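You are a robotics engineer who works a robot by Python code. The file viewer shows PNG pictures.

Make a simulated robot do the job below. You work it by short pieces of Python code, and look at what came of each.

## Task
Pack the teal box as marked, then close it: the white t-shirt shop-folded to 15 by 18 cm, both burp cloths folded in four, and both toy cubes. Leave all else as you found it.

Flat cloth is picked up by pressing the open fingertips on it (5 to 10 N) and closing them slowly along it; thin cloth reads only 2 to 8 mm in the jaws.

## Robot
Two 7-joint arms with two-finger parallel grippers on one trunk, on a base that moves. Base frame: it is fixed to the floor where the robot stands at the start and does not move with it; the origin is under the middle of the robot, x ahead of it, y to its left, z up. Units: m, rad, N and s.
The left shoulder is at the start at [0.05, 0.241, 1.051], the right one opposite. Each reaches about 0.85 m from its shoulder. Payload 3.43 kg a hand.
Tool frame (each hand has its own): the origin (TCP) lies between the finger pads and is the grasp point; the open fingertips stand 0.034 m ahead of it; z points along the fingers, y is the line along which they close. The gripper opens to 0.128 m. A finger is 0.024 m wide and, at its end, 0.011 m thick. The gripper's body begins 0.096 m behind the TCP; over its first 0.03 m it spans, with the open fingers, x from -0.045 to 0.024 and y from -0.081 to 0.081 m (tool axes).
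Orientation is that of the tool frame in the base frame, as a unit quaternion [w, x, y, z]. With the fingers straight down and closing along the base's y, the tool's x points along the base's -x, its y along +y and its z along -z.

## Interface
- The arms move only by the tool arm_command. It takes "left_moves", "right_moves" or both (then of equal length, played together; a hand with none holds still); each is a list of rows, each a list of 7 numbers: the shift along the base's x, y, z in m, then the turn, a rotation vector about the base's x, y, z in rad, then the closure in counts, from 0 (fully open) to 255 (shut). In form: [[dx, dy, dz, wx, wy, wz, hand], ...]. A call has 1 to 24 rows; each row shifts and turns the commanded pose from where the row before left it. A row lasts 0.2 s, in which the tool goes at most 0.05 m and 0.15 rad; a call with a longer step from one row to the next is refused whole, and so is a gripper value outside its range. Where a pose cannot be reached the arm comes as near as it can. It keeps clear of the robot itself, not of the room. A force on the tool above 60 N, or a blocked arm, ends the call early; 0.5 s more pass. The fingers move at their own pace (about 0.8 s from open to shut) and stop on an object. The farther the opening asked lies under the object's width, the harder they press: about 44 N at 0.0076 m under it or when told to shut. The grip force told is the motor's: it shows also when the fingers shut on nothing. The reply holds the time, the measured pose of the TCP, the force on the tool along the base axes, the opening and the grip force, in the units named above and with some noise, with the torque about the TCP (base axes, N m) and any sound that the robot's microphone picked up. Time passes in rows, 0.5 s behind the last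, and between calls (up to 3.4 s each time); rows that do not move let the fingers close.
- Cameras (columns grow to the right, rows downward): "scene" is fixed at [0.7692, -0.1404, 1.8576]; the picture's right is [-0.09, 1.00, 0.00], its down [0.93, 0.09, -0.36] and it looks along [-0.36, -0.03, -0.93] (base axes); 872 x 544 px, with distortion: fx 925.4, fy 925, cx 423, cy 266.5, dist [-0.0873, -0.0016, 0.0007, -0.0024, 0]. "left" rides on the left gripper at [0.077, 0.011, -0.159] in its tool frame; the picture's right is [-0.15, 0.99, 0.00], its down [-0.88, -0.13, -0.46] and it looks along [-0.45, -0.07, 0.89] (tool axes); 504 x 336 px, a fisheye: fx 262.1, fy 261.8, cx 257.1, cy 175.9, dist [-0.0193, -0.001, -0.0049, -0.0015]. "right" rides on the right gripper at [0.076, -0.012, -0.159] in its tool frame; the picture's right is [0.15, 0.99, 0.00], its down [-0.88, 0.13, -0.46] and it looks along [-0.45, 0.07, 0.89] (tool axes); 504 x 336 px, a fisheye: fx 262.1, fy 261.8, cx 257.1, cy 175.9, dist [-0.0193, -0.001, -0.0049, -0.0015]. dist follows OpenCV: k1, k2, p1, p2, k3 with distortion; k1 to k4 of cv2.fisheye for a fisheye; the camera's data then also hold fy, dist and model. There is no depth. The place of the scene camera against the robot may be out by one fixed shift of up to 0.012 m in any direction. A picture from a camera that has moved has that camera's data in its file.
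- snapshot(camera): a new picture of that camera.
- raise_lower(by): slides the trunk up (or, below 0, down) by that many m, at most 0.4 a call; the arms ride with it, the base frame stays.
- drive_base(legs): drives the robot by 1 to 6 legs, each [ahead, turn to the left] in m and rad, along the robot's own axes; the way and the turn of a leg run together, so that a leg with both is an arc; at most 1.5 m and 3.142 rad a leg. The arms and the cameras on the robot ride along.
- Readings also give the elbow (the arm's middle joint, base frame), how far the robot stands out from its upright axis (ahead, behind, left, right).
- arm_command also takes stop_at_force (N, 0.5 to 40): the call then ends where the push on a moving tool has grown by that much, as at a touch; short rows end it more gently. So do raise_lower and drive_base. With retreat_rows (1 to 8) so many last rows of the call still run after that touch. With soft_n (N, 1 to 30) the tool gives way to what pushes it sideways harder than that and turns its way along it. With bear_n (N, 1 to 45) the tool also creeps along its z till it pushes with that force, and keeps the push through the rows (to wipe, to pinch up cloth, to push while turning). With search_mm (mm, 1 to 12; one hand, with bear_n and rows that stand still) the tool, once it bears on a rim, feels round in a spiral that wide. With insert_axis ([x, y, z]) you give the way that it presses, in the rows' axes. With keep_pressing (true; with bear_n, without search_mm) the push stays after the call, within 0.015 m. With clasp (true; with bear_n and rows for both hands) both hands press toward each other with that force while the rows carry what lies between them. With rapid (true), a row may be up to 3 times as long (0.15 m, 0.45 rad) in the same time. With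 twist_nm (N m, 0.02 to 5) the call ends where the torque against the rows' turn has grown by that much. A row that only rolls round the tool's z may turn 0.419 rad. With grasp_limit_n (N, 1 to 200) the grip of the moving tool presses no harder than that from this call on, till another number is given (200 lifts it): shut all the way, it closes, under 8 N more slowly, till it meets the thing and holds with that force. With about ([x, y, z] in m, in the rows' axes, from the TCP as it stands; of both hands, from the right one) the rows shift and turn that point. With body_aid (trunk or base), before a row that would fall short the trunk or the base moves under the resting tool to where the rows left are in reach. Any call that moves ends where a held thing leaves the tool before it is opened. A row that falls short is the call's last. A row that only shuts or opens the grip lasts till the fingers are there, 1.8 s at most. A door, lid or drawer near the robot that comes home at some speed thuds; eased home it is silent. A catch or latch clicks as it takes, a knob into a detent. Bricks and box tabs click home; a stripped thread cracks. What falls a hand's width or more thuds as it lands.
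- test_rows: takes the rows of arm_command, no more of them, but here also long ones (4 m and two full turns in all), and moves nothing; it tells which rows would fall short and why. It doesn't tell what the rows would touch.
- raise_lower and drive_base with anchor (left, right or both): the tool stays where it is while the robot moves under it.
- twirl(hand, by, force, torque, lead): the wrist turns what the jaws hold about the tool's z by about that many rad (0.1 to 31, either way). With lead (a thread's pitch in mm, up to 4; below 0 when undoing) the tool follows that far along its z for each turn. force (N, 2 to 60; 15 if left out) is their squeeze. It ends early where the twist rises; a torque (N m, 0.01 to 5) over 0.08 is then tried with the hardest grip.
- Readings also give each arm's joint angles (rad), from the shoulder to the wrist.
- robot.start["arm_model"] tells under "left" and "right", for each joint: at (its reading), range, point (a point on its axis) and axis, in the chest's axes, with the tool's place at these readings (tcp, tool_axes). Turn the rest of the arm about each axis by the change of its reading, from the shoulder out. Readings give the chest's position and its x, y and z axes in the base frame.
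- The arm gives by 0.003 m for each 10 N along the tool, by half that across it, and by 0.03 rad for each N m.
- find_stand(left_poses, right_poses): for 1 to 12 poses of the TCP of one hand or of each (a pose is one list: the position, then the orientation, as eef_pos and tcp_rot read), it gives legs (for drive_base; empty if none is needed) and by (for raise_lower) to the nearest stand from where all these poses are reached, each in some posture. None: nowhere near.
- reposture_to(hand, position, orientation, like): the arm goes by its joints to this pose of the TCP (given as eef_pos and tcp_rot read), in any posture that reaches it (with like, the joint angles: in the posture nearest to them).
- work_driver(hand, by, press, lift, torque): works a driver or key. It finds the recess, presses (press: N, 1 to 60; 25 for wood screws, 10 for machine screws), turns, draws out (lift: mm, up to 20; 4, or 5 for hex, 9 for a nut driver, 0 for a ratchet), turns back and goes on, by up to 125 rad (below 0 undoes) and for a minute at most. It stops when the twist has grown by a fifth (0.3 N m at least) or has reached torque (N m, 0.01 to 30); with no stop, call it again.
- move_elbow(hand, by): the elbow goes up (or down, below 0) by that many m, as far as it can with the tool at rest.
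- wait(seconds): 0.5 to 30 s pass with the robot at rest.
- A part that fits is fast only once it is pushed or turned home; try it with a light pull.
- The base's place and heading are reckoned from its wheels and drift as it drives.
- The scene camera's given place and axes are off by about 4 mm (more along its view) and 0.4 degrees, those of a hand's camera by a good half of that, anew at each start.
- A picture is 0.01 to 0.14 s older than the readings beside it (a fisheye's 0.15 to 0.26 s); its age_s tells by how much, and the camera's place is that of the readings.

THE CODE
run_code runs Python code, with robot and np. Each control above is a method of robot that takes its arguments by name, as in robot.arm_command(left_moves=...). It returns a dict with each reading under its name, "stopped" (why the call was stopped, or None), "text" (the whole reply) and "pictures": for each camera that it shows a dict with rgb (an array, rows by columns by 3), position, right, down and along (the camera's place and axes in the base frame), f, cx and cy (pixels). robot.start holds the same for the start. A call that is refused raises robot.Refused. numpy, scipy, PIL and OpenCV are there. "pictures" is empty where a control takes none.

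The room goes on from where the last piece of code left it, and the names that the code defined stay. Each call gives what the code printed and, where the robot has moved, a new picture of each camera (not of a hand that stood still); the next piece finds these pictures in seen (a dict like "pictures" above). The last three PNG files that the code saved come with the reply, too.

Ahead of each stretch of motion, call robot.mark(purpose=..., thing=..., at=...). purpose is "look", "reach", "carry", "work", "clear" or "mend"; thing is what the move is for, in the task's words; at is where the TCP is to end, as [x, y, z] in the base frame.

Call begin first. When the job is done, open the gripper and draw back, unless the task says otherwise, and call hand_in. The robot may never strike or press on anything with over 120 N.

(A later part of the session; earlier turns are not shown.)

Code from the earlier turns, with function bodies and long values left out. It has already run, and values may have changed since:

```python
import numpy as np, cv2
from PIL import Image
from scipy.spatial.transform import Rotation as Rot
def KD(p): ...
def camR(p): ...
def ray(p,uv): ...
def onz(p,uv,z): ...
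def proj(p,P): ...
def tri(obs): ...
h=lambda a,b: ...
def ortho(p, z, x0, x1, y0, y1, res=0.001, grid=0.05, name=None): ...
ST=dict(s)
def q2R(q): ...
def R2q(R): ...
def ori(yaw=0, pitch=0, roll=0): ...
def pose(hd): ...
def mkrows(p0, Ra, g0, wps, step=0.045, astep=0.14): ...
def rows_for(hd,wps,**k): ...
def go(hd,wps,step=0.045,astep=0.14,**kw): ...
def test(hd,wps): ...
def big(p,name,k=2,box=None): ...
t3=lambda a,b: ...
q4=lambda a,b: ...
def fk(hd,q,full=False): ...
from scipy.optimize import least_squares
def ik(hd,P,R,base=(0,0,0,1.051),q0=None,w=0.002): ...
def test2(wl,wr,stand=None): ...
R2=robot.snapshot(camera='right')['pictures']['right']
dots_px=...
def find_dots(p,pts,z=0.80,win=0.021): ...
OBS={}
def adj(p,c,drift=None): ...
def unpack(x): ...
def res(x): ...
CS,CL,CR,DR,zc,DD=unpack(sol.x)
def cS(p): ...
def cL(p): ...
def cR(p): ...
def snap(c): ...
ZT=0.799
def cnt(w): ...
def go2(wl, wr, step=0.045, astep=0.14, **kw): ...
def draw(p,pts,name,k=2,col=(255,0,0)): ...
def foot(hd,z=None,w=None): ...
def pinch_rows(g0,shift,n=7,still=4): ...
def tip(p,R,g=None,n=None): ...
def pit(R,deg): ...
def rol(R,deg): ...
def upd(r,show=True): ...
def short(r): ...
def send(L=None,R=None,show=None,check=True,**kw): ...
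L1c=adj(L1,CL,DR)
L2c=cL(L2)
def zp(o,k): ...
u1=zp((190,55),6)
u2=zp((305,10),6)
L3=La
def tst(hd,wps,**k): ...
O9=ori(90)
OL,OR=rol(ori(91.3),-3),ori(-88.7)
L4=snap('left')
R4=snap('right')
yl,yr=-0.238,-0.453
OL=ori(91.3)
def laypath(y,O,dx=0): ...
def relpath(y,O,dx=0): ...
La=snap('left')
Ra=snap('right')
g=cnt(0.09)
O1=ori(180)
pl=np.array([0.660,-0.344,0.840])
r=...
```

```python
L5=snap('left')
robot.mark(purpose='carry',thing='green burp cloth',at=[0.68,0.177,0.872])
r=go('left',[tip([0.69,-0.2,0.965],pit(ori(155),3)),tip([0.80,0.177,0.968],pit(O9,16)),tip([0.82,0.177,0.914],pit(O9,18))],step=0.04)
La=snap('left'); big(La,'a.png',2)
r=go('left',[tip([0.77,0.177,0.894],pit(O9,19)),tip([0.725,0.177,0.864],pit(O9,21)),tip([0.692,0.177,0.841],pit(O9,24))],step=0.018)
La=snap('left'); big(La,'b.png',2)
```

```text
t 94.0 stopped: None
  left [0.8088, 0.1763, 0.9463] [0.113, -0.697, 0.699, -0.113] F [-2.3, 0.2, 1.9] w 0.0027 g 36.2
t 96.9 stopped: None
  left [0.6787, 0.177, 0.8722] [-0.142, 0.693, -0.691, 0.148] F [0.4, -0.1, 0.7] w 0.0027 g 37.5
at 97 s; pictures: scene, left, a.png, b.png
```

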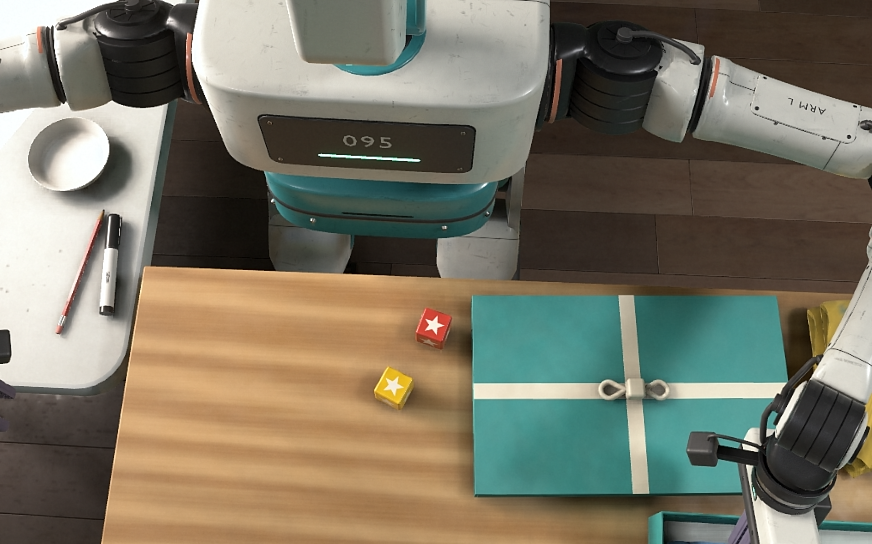

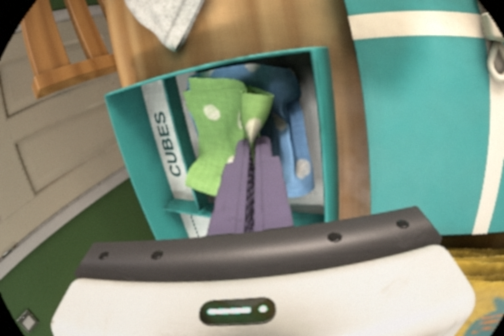

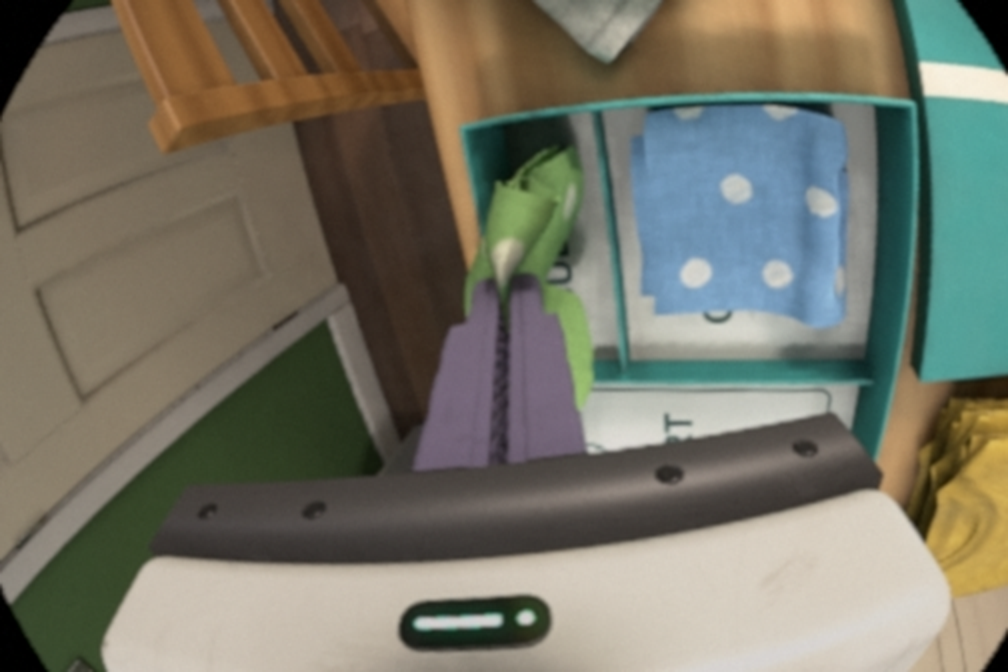

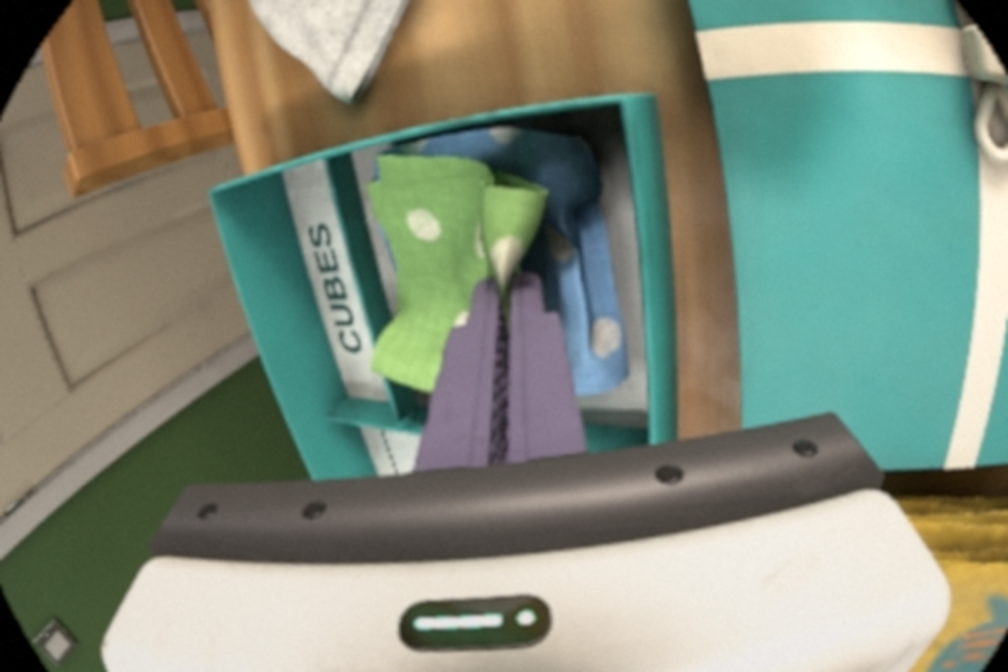

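```python
r=go('left',[tip([0.683,0.176,0.838],pit(O9,24))])
robot.mark(purpose='clear',thing='green burp cloth',at=[0.66,0.177,0.95])
r=go('left',[tip([0.683,0.176,0.838],pit(O9,22),cnt(0.022),2),tip([0.683,0.176,0.838],pit(O9,22),None,1),tip([0.668,0.176,0.852],pit(O9,10),None,2),tip([0.664,0.177,0.88],pit(O9,4),None,2),tip([0.66,0.17,0.92],pit(O9,2),cnt(0.06),2)],step=0.025)
La=snap('left'); L6=La; big(La,'b.png',2)
ortho(La,0.825,0.6,0.88,0.05,0.3,0.0004,name='a.png')
Sa=snap('scene'); ortho(Sa,0.831,0.38,0.58,-0.28,-0.08,0.0003,name='c.png',grid=0.02)
```

```text
t 97.4 stopped: None
  left [0.669, 0.1758, 0.8692] [-0.148, 0.692, -0.691, 0.147] F [0.6, 0.2, 0.6] w 0.0027 g 36.5
t 99.8 stopped: None
  left [0.6586, 0.1698, 0.9543] [0.015, -0.704, 0.709, -0.013] F [0.0, -0.9, -0.4] w 0.0607 g 0.2
at 100 s; pictures: scene, left, b.png, a.png, c.png
```

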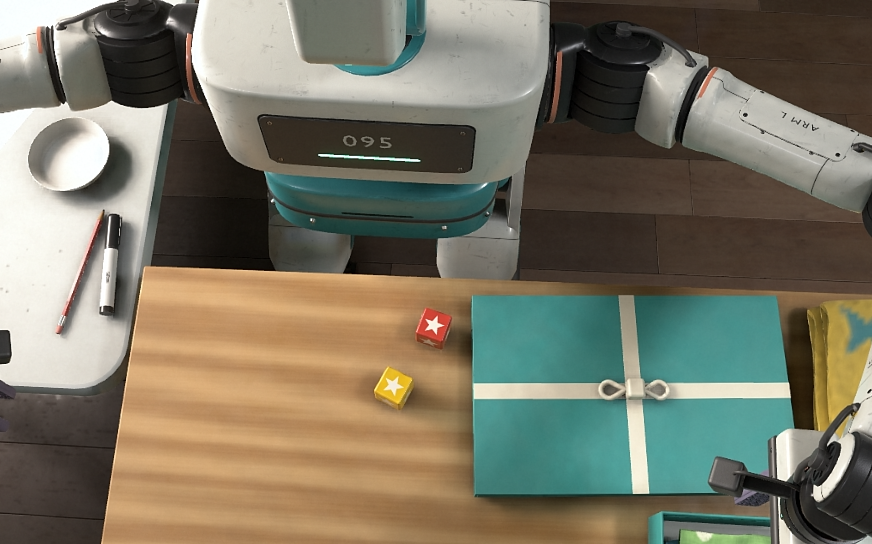

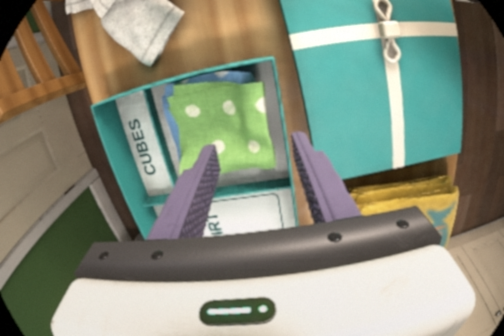

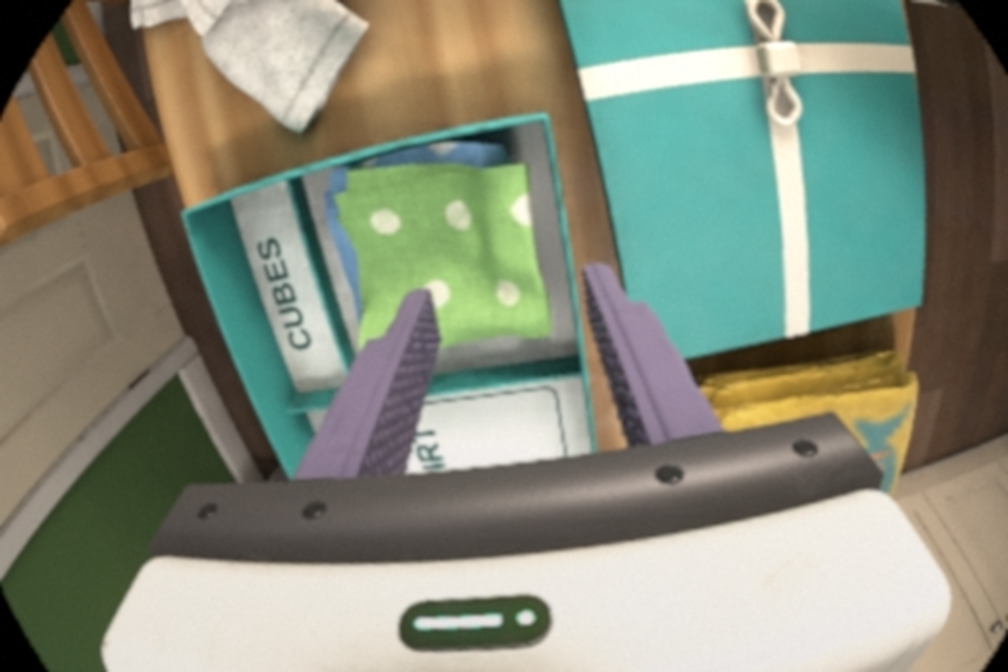

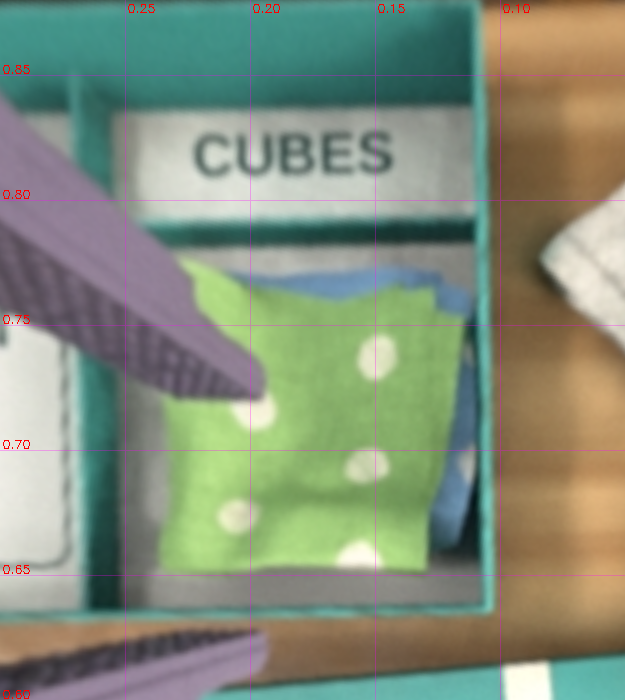

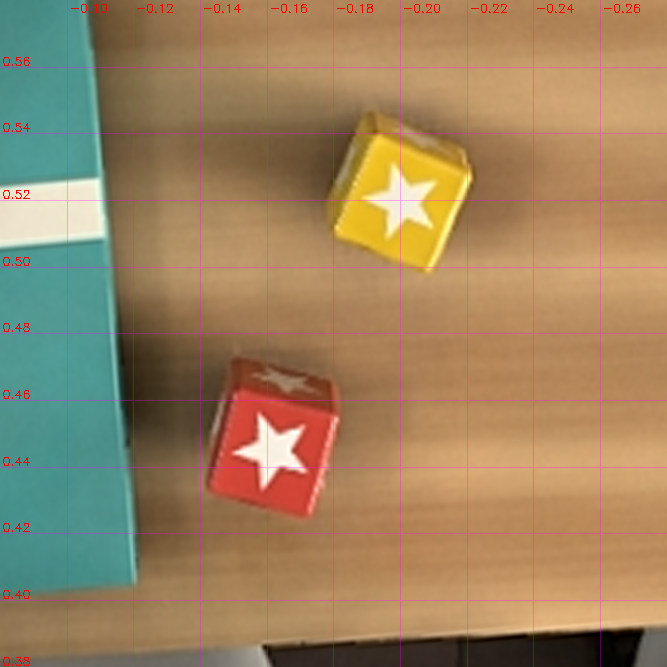

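```python
DR=DR+np.array([0,0.003,0])
OP=pit(ori(180),12)
def rz(R,deg): return Rot.from_euler('z',deg,degrees=True)*R
def cube(c,R,dz=0,g=None,n=None): return tip(np.array([c[0],c[1],0.8155+dz])+R.apply([0,0,0.009]),R,g,n)
cy=np.array([0.5195,-0.1975]); RY=rz(OP,-110)
robot.mark(purpose='reach',thing='yellow toy cube',at=[float(v) for v in cube(cy,RY)[0]])
r=go('left',[cube(cy+[0.01,0.03],RY,0.085,cnt(0.058)),cube(cy,RY,0.045)])
La=snap('left')
def cubepts(c,a,z0=0.799): 
    return np.array([np.r_[c+Rot.from_euler('z',a,degrees=True).apply([sx*.016,sy*.016,0])[:2],z0+zz] for sx in(-1,1) for sy in(-1,1) for zz in(0,0.032)])
cr=np.array([0.4445,-0.1585])
draw(La,np.r_[cubepts(cy,-20),cubepts(cr,-15)],'a.png',3)
```

```text
t 102.3 stopped: None
  left [0.5215, -0.1926, 0.8849] [-0.086, -0.572, 0.813, -0.06] F [-0.8, 0.3, 1.0] w 0.0578 g 0.0
at 102 s; pictures: scene, left, a.png
```

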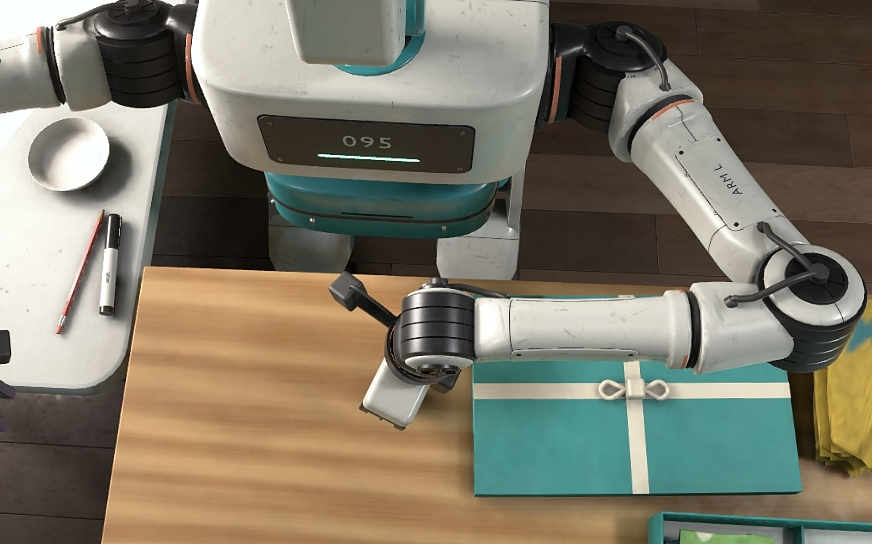

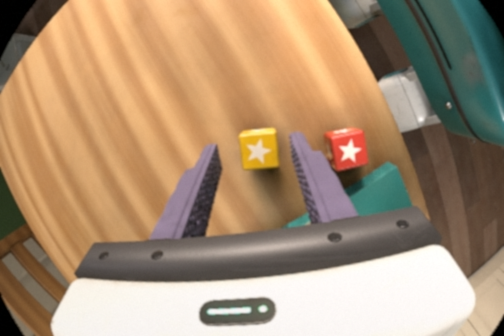

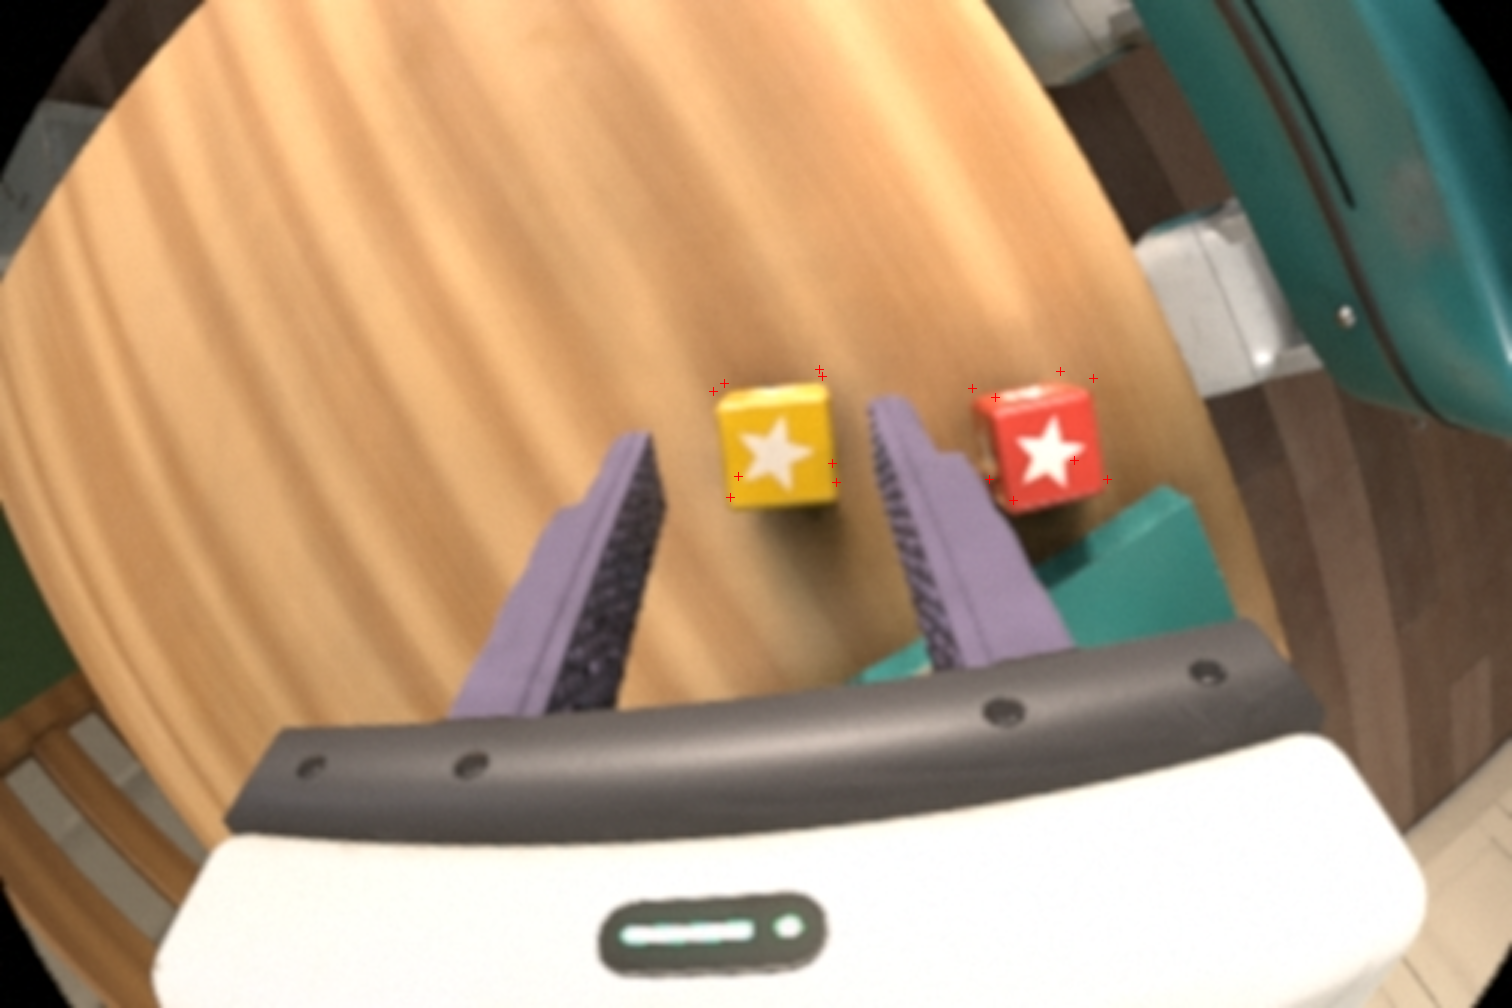

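```python
L7=La
r=go('left',[cube(cy,RY,0),(None,None,cnt(0.026),2),(None,None,None,1)],step=0.025)
pc=np.array([0.825,0.212])
if ST['left_grip_force']>10:
    robot.mark(purpose='carry',thing='yellow toy cube',at=[float(v) for v in cube(pc,OP,0.004)[0]])
    r=go('left',[cube(cy+[0.01,0.01],RY,0.07),cube([0.70,0.05],rz(OP,-35),0.10),cube(pc,OP,0.075)])
    La=snap('left'); L8=La
    draw(La,np.r_[cubepts(pc,0,0.802),[[0.6375,0.0954,0.855],[0.8559,0.0977,0.855],[0.8542,0.4572,0.855],[0.6316,0.4485,0.855]]],'a.png',3)
```

```text
t 104.4 stopped: None
  left [0.5213, -0.1923, 0.8392] [-0.087, -0.569, 0.816, -0.06] F [-0.9, -0.4, 1.5] w 0.0328 g 39.4
t 108.4 stopped: None
  left [0.8193, 0.2116, 0.9154] [0.0, 0.995, 0.002, 0.102] F [-1.0, 0.4, -1.0] w 0.0328 g 39.6
at 108 s; pictures: scene, left, a.png
```

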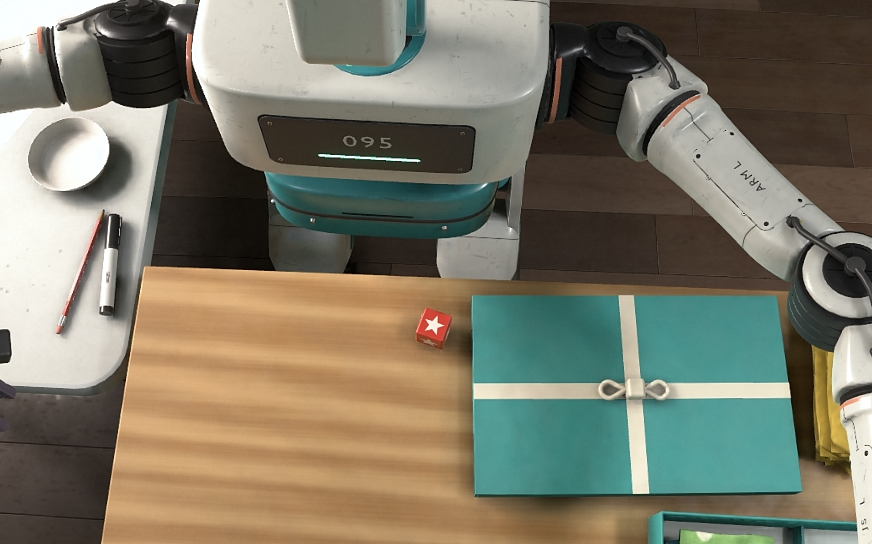

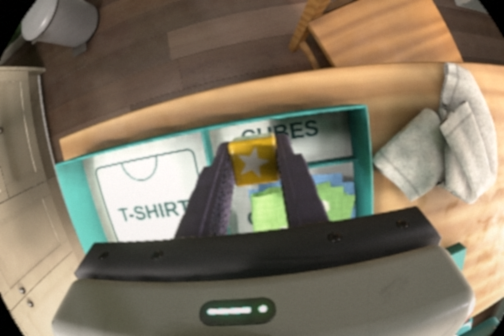

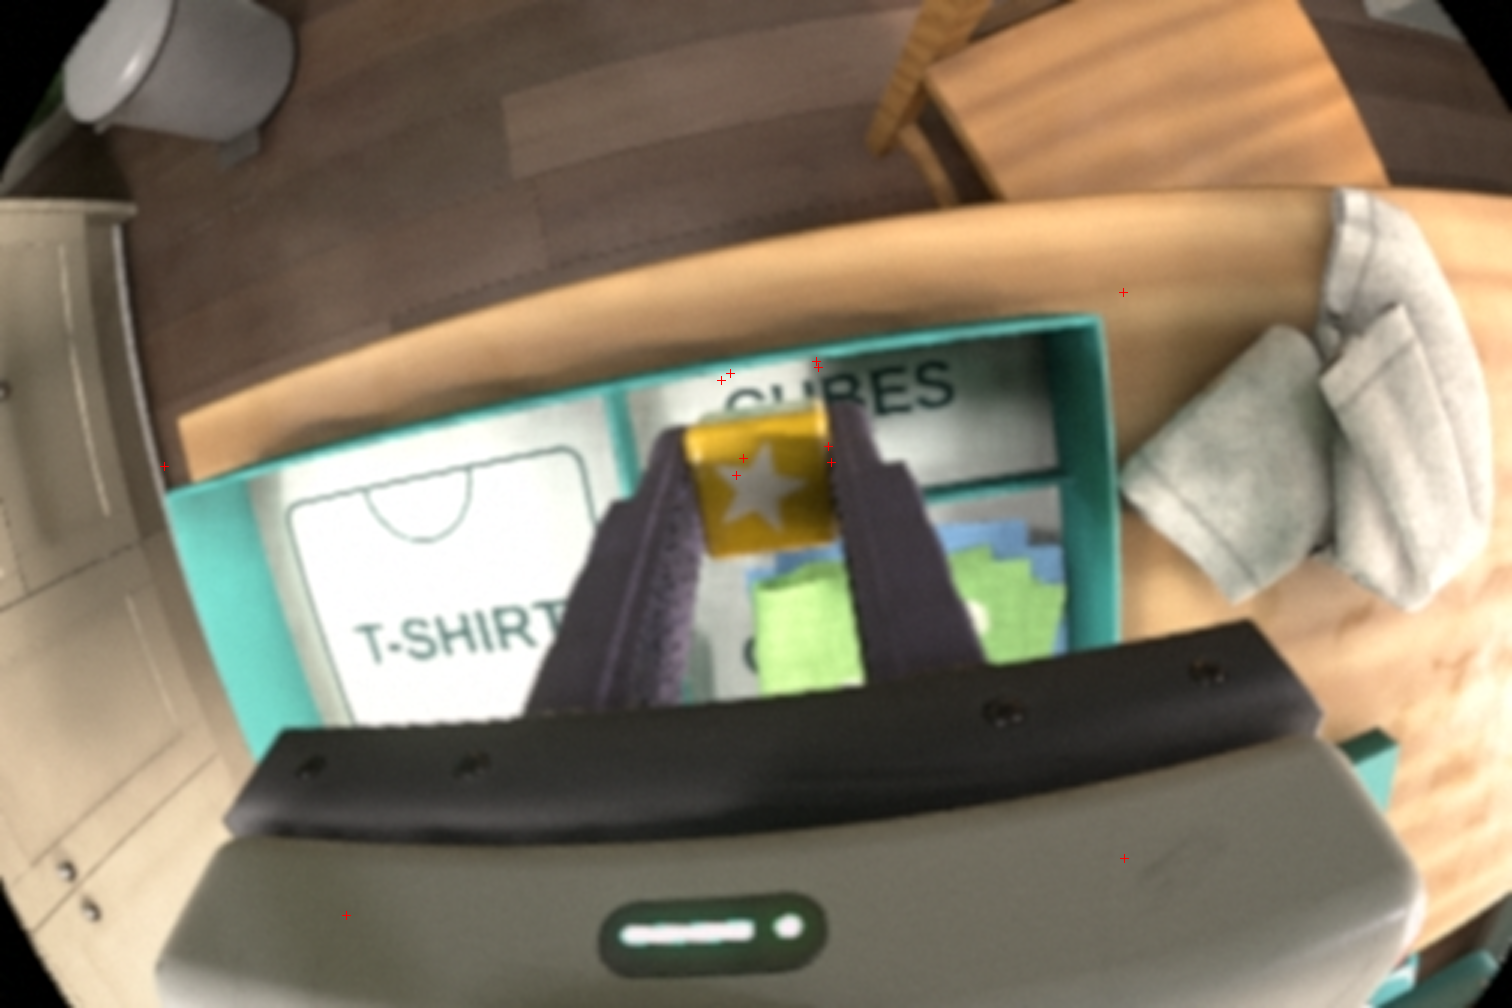

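```python
pc=np.array([0.822,0.213])
r=go('left',[cube(pc,OP,0.02),cube(pc,OP,0.0035,None,2)],step=0.025)
robot.mark(purpose='clear',thing='yellow toy cube',at=[float(v) for v in cube(pc,OP,0.075)[0]])
r=go('left',[(None,None,cnt(0.044),1),(None,None,None,1),cube(pc+[-0.004,0],OP,0.075)],step=0.03)
La=snap('left'); big(La,'a.png',2)
RR=rz(OP,-105)
robot.mark(purpose='reach',thing='red toy cube',at=[float(v) for v in cube(cr,RR)[0]])
print(tst('left',[cube([0.68,0.05],rz(OP,-40),0.095,cnt(0.056)),cube(cr+[0.015,0.015],RR,0.07),cube(cr,RR,0.04),cube(cr,RR,0)]))
```

```text
t 109.8 stopped: None
  left [0.8175, 0.2138, 0.8433] [-0.001, 0.994, -0.003, 0.106] F [-0.8, -1.6, 0.1] w 0.0328 g 39.1
t 111.7 stopped: None
  left [0.8121, 0.2123, 0.9146] [-0.001, 0.994, 0.002, 0.105] F [-0.8, -0.3, -1.1] w 0.0439 g 0.1
(17, 'every row is in reach')
at 112 s; pictures: scene, left, a.png
```

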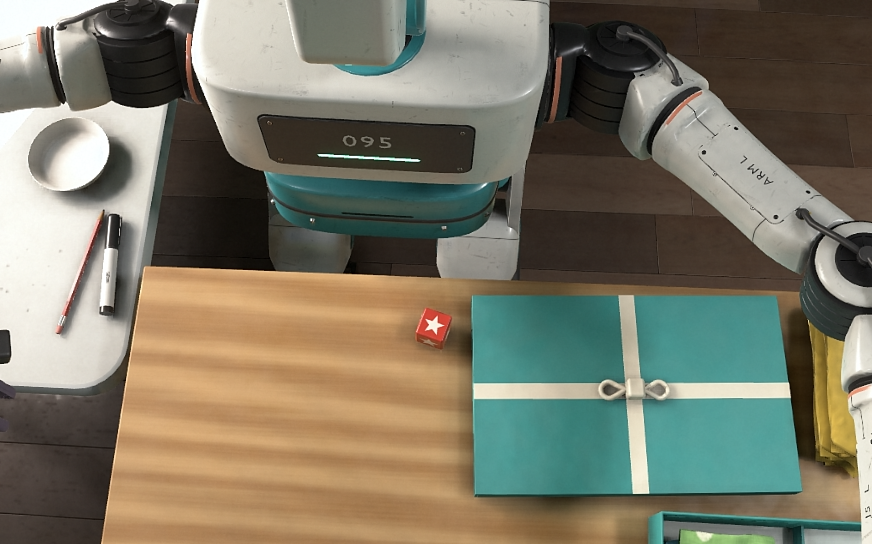

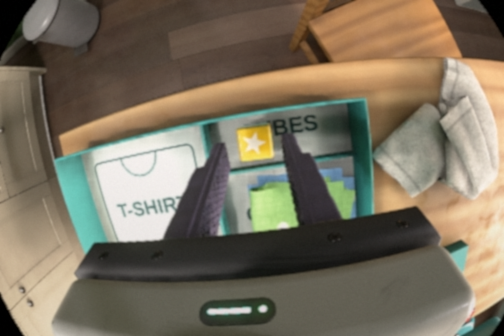

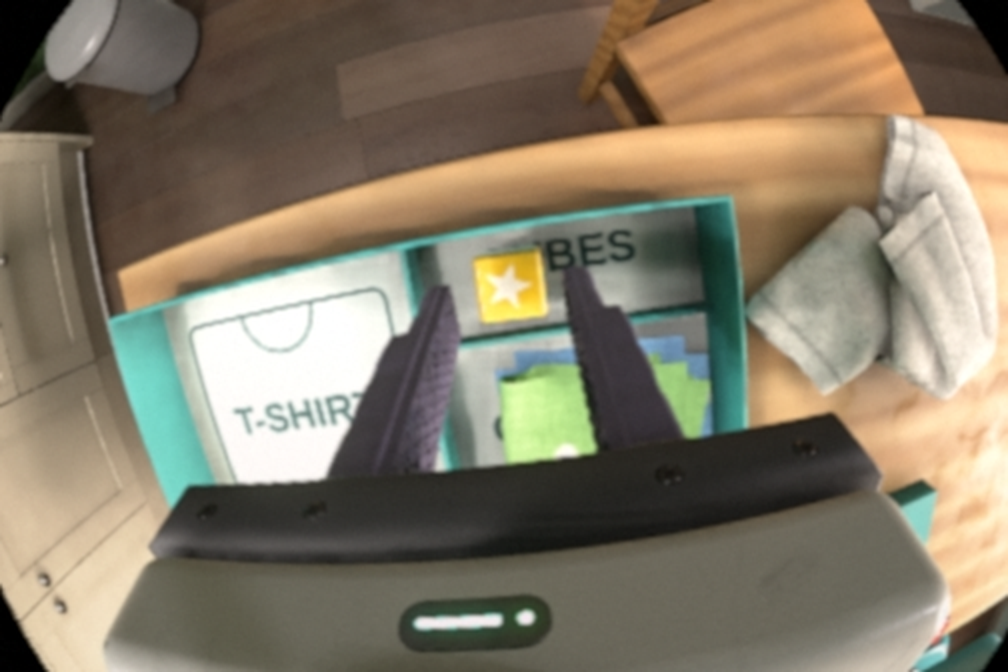

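```python
L9=La
r=go('left',[cube([0.75,0.02],rz(OP,-22),0.10,cnt(0.056))])
L10=snap('left'); big(L10,'a.png',5,(150,20,420,220))
r=go('left',[cube(cr+[0.015,0.015],RR,0.07),cube(cr,RR,0.04),cube(cr,RR,0,None,2),(None,None,cnt(0.027),2),(None,None,None,1)])
pc=np.array([0.822,0.152])
if ST['left_grip_force']>10:
    robot.mark(purpose='carry',thing='red toy cube',at=[float(v) for v in cube(pc,OP,0.004)[0]])
    r=go('left',[cube(cr+[0.015,0.005],RR,0.07),cube([0.68,0.02],rz(OP,-35),0.10),cube(pc,OP,0.075),cube(pc,OP,0.02,None,2),cube(pc,OP,0.0035,None,2)])
    robot.mark(purpose='clear',thing='red toy cube',at=[float(v) for v in cube(pc,OP,0.085)[0]])
    r=go('left',[(None,None,cnt(0.044),1),(None,None,None,1),cube(pc+[-0.004,0],OP,0.085)],step=0.03)
    L11=snap('left'); big(L11,'b.png',3)
```

```text
t 113.8 stopped: None
  left [0.7452, 0.0222, 0.9402] [0.021, 0.976, -0.19, 0.103] F [-1.0, 0.6, 0.8] w 0.0567 g 0.1
t 118.3 stopped: None
  left [0.4453, -0.1536, 0.8403] [-0.081, -0.606, 0.789, -0.062] F [-1.0, -0.9, 1.1] w 0.033 g 30.3
t 122.6 stopped: None
  left [0.817, 0.1526, 0.844] [-0.001, 0.994, 0.0, 0.105] F [-3.1, 0.9, 2.6] w 0.033 g 31.1
t 124.5 stopped: None
  left [0.8128, 0.1514, 0.9244] [0.0, 0.994, 0.0, 0.106] F [-1.5, 0.9, -0.2] w 0.0439 g 0.2
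at 125 s; pictures: scene, left, a.png, b.png
```

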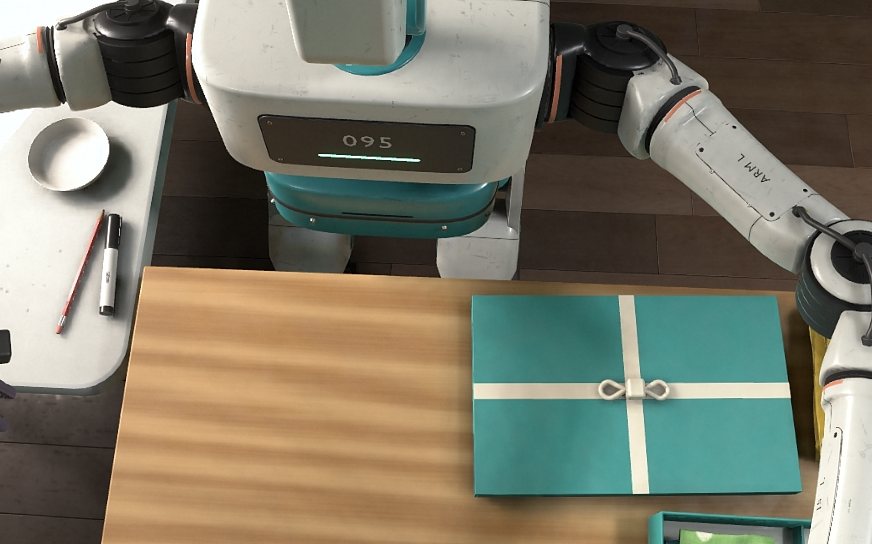

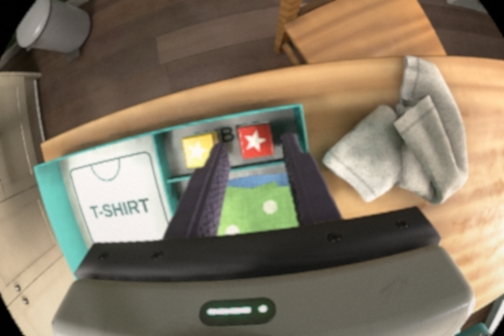

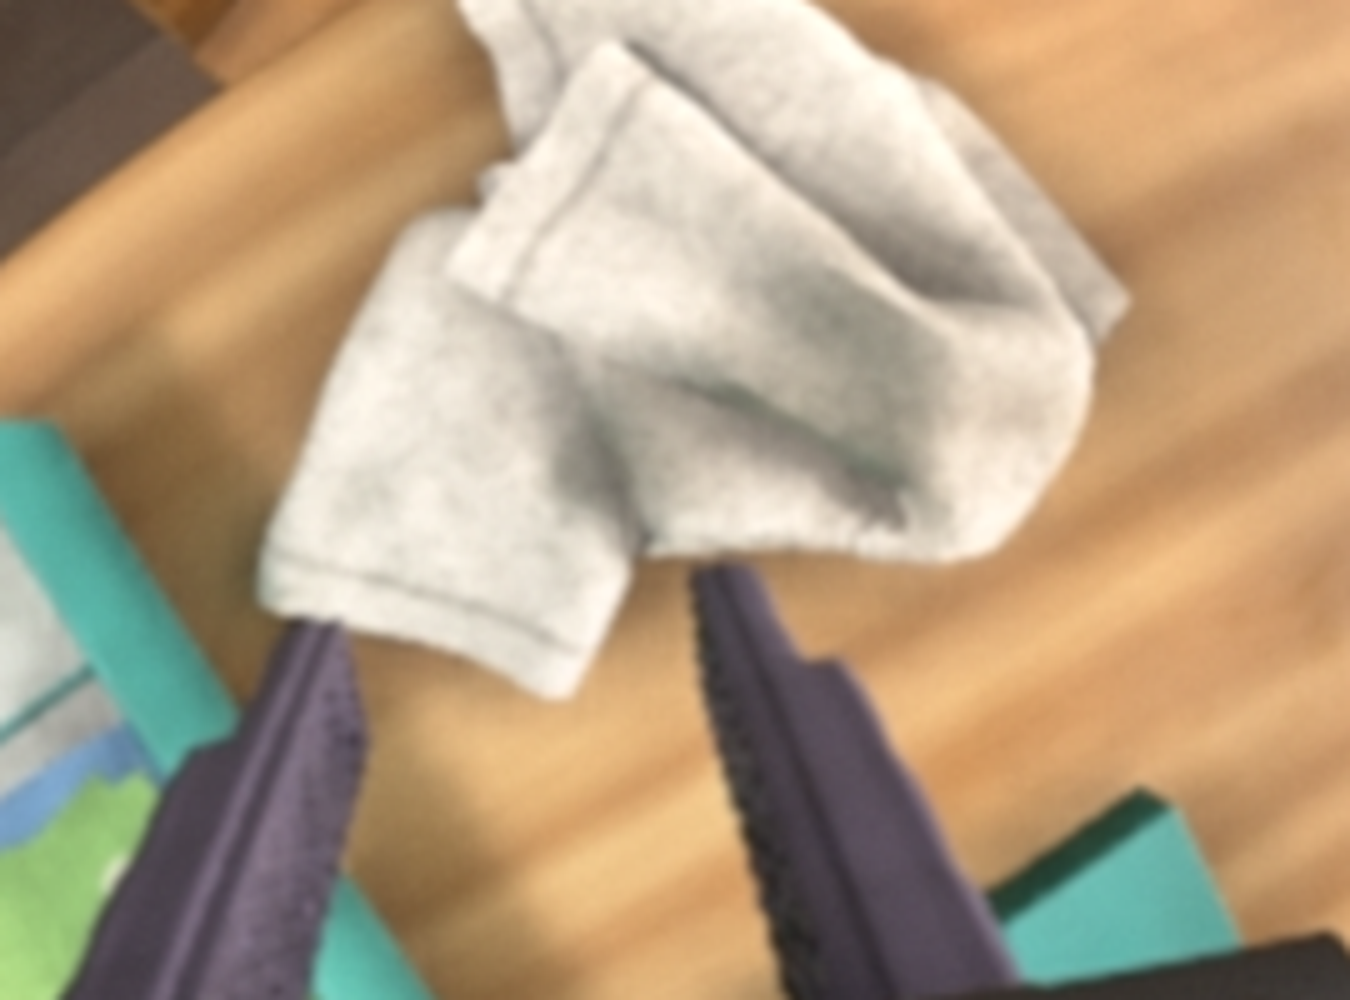

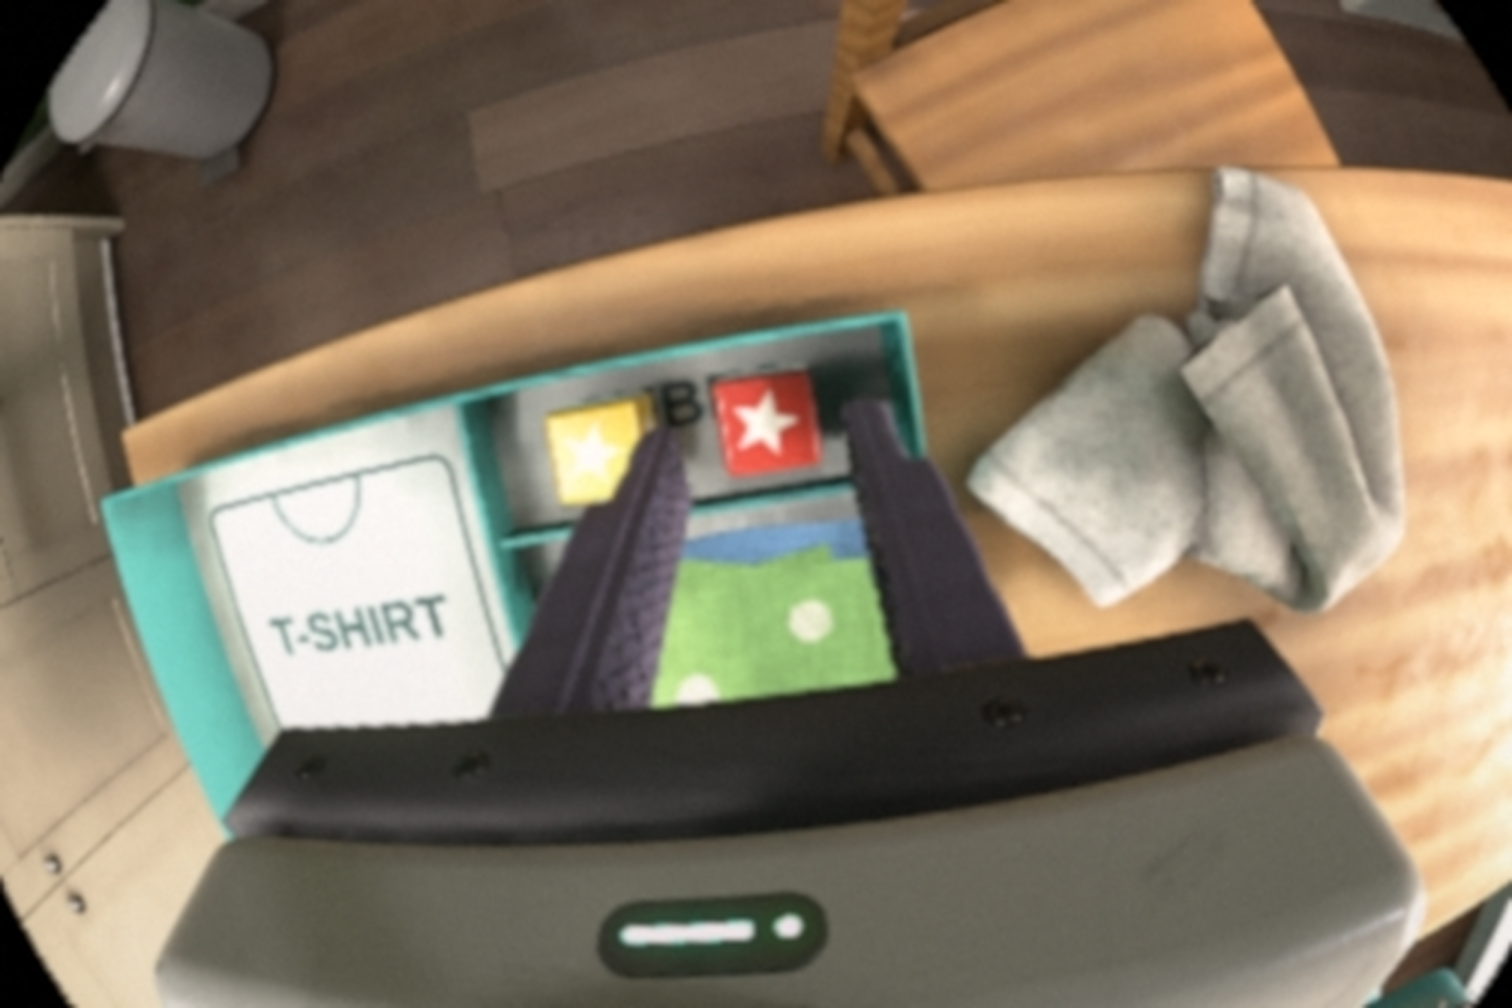

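```python
def enh(im,lo=110,hi=255):
    return np.clip((im.astype(float)-lo)/(hi-lo)*255,0,255).astype(np.uint8)
ims=[ortho(p,0.82,0.69,0.94,-0.19,0.10,0.00045,grid=0.05) for p in (L10,L11,L3,L5,L2c,L4)]
Image.fromarray(enh(np.vstack([np.hstack(ims[:2]),np.hstack(ims[2:4])]),60)).save('a.png')
Image.fromarray(enh(np.hstack(ims[4:6]),120)).save('b.png')
```

```text
at 125 s; pictures: a.png, b.png
```

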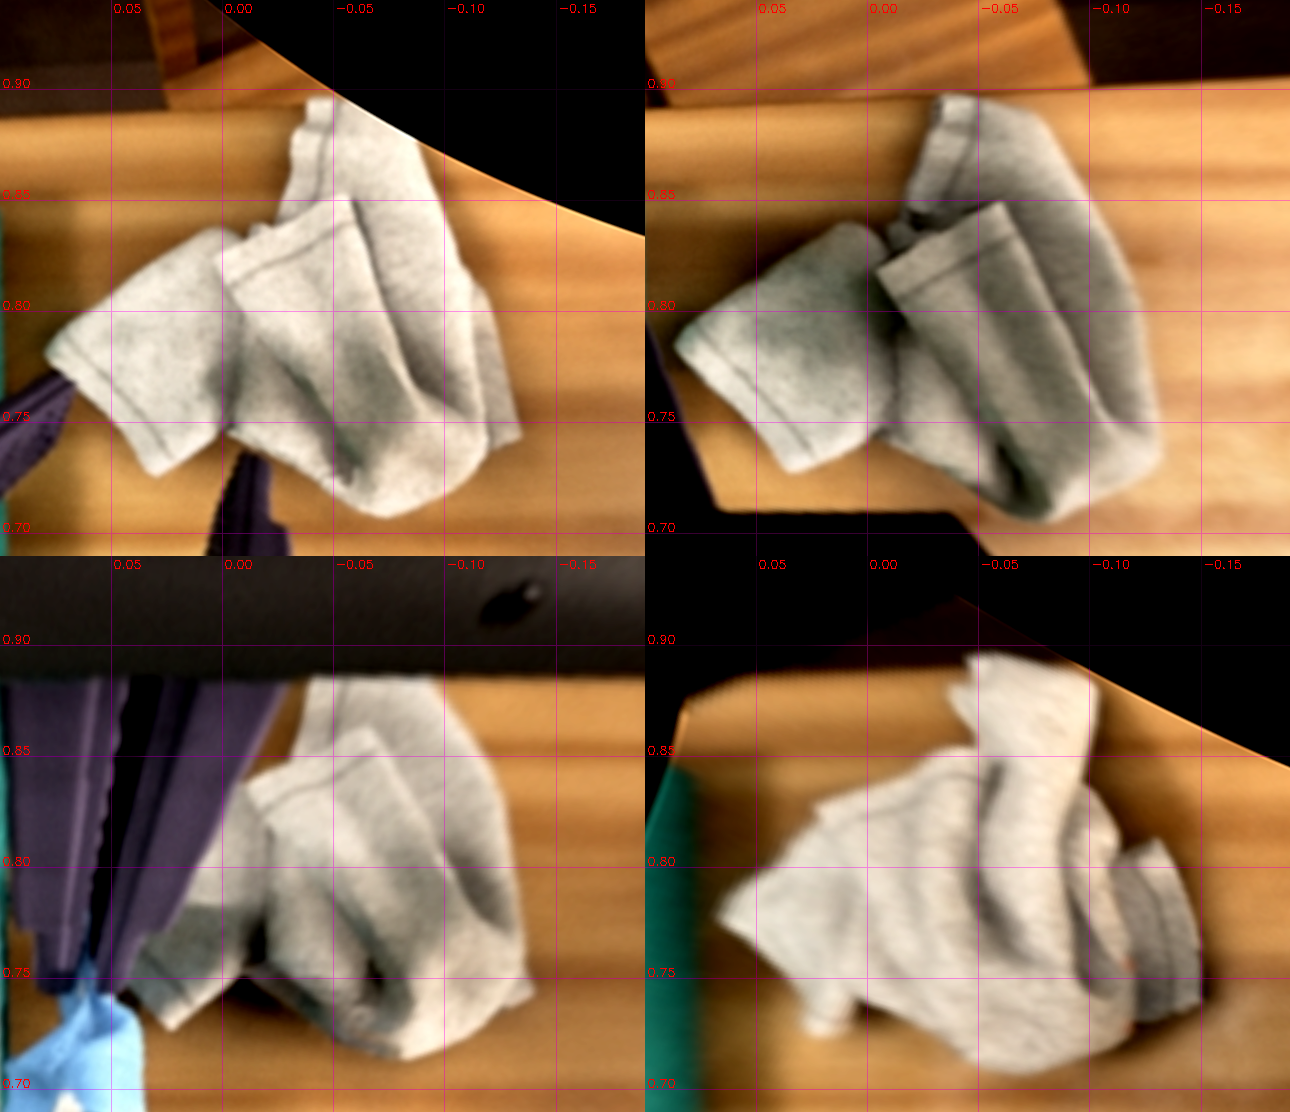

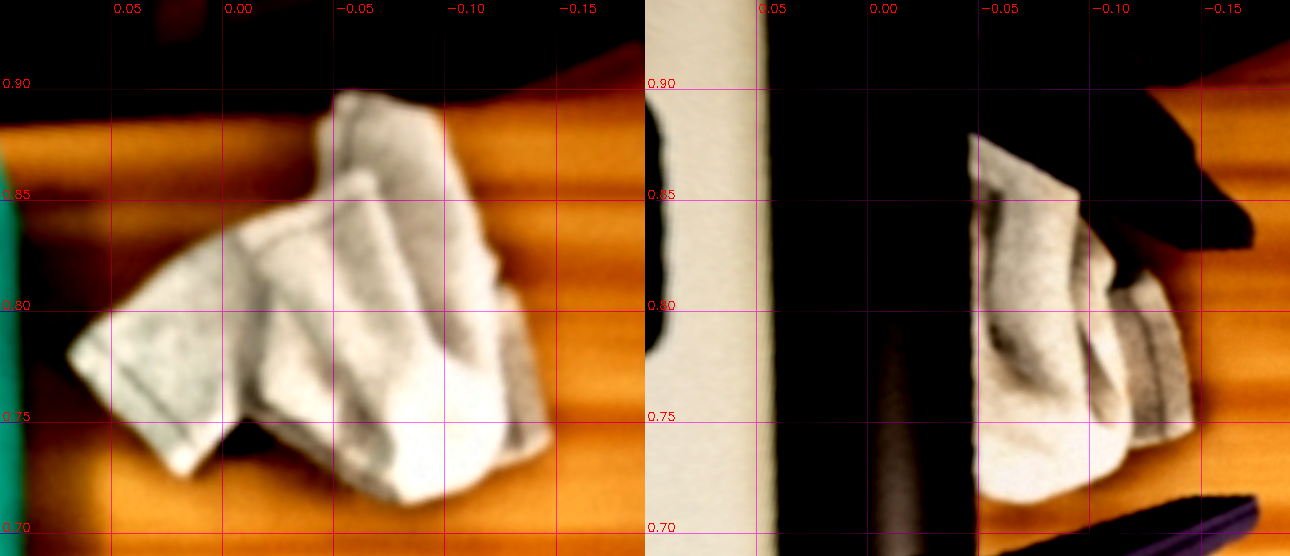

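```python
def unadj(p,c):
    p=dict(p); R=camR(p)@Rot.from_rotvec(c[:3]).as_matrix().T; p['position']=np.array(p['position'])-R@c[3:6]; p['right'],p['down'],p['along']=R.T; return p
RAW={n:unadj(p,CL) for n,p in dict(L3=L3,L4=L4,L5=L5,L6=L6,L7=L7,L8=L8,L9=L9,L10=L10,L11=L11).items()}; RAW['R4']=unadj(R4,CR)
# extra point features: name -> {picture: pixel}
u5=zp((150,20),5); t3=zp((0,0),3); h=zp((0,0),2)
FEAT={'boxNR':{'S0':h(1324,1024),'L1':u1(54,256),'L2':u2(108,112),'L3':h(530,96),'L6':h(549,114)},
 'boxFR':{'L1':u1(222,795),'L2':u2(116,783),'L3':h(587,451),'L6':h(183,212),'L8':t3(1101,315),'L9':h(732,196),'L11':t3(906,312)},
 'boxFL':{'L2':u2(935,718),'L8':t3(166,493),'L9':h(109,319),'L11':t3(103,498)},
 'boxNL':{'L1':u1(1222,103),'L2':u2(1040,198)},
 'yel':{'S0':h(787,771),'L7':t3(775,453),'L0':h(241,349),'R1':(257,185.5),'R2':(400.5,145.5)},
 'red':{'S0':h(869,650),'L7':t3(1049,452),'L0':h(254,239),'R1':(289.5,145)}}
PIC={n:p for n,(p,_) in OBS.items()}; PIC.update(RAW)
GD=np.array([[0.784,-0.248],[0.782,-0.2985],[0.784,-0.349],[0.7874,-0.399],[0.789,-0.45]]+[[d[0],d[1]] for d in DD[23:28]]+[[0.734,-0.275],[0.733,-0.325],[0.736,-0.375],[0.739,-0.425],[0.832,-0.272],[0.833,-0.322],[0.835,-0.372],[0.838,-0.42]])
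for n,p in (('L2',L2c),('L3',L3),('L4',L4),('R4',R4),('R2',cR(R2)),('L1',L1c)):
    for i,uv in find_dots(p,GD,0.801): FEAT.setdefault(f'g{i}',{})[n]=uv
for i in range(5): FEAT[f'g{5+i}']['S0']=h(*dots_px[23+i])
FEAT={k:v for k,v in FEAT.items() if len(v)>1}; FN=list(FEAT)
def camfor(n,cs,cl,cr,d1,d2):
    c={'S':cs,'L':cl,'R':cr}[n[0]]
    return adj(PIC[n],c,None if n in RAW else (d2 if n in('R2','L2') else d1))
X0=np.array([tri([(camfor(n,CS,CL,CR,DR,np.zeros(3)),uv) for n,uv in FEAT[k].items()])[0] for k in FN])
def res2(x):
    cs,cl,cr,d1,d2,z=x[0:6],x[6:12],x[12:18],x[18:21],x[21:24],x[24]; D=x[25:81].reshape(-1,2); X=x[81:].reshape(-1,3); out=[]
    C={n:camfor(n,cs,cl,cr,d1,d2) for n in PIC}
    for n,(p,ob) in OBS.items():
        idx=[i for i,_ in ob]; uv=np.array([u for _,u in ob])
        out.append(((proj(C[n],np.c_[D[idx],np.full(len(idx),z)])-uv)/0.5).ravel())
    for k,P in zip(FN,X):
        for n,uv in FEAT[k].items(): out.append((proj(C[n],P)[0]-uv)/(0.4 if k[0]=='g' else 0.7))
        if k[0]=='g': out.append([(P[2]-z)/0.0003])
    out+= [cs[:3]/0.006,cs[3:]/0.008,cl[:3]/0.003,cl[3:]/0.002,cr[:3]/0.003,cr[3:]/0.002,d1/0.02,d2/0.01,[(z-0.8005)/0.001]]
    return np.concatenate(out)
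sol2=least_squares(res2,np.r_[CS,CL,CR,DR,0,0,0,0.8,DD.ravel(),X0.ravel()],loss='soft_l1',x_scale='jac')
x=sol2.x; print(x[0:6],x[6:12],x[12:18],x[18:21],x[21:24],x[24],np.sqrt(np.mean(sol2.fun**2)))
for k,P in list(zip(FN,x[81:].reshape(-1,3)))[:6]: print(k,P)
```

```text
[ 0.0006 -0.0022 -0.0039  0.0061  0.0027  0.0144] [ 0.0016 -0.0023 -0.0003  0.0036  0.0014 -0.0057] [ 0.002   0.0023  0.0003  0.0004 -0.0021 -0.0043] [ 0.0006 -0.0033  0.0013] [0.0014 0.002  0.0026] 0.7999082169258559 0.46722683255114456
boxNR [0.6329 0.0994 0.8591]
boxFR [0.8527 0.1035 0.8566]
boxFL [0.8452 0.4572 0.857 ]
boxNL [0.6239 0.4523 0.8577]
yel [ 0.5174 -0.1956  0.8324]
red [ 0.4429 -0.1574  0.8333]
at 125 s; pictures: none, as the robot has not moved
```

```python
CS,CL,CR,DR,D2=x[0:6].copy(),x[6:12].copy(),x[12:18].copy(),x[18:21].copy(),x[21:24].copy()
CAM={n:camfor(n,CS,CL,CR,DR,D2) for n in PIC}
La=snap('left');Ra=snap('right')
ims=[]
for hd,p in(('left',La),('right',Ra)):
    draw(p,foot(hd),'t.png',5); ims.append(np.array(Image.open('t.png').crop((1000,550,1600,900))))
Image.fromarray(np.hstack(ims)).save('c.png')
ims=[ortho(CAM[n],0.808,0.69,0.94,-0.19,0.10,0.00045,grid=0.02) for n in ('L10','L11','L5','L4')]
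Image.fromarray(enh(np.vstack([np.hstack(ims[:2]),np.hstack(ims[2:4])]),60)).save('a.png')
```

```text
at 125 s; pictures: c.png, a.png
```

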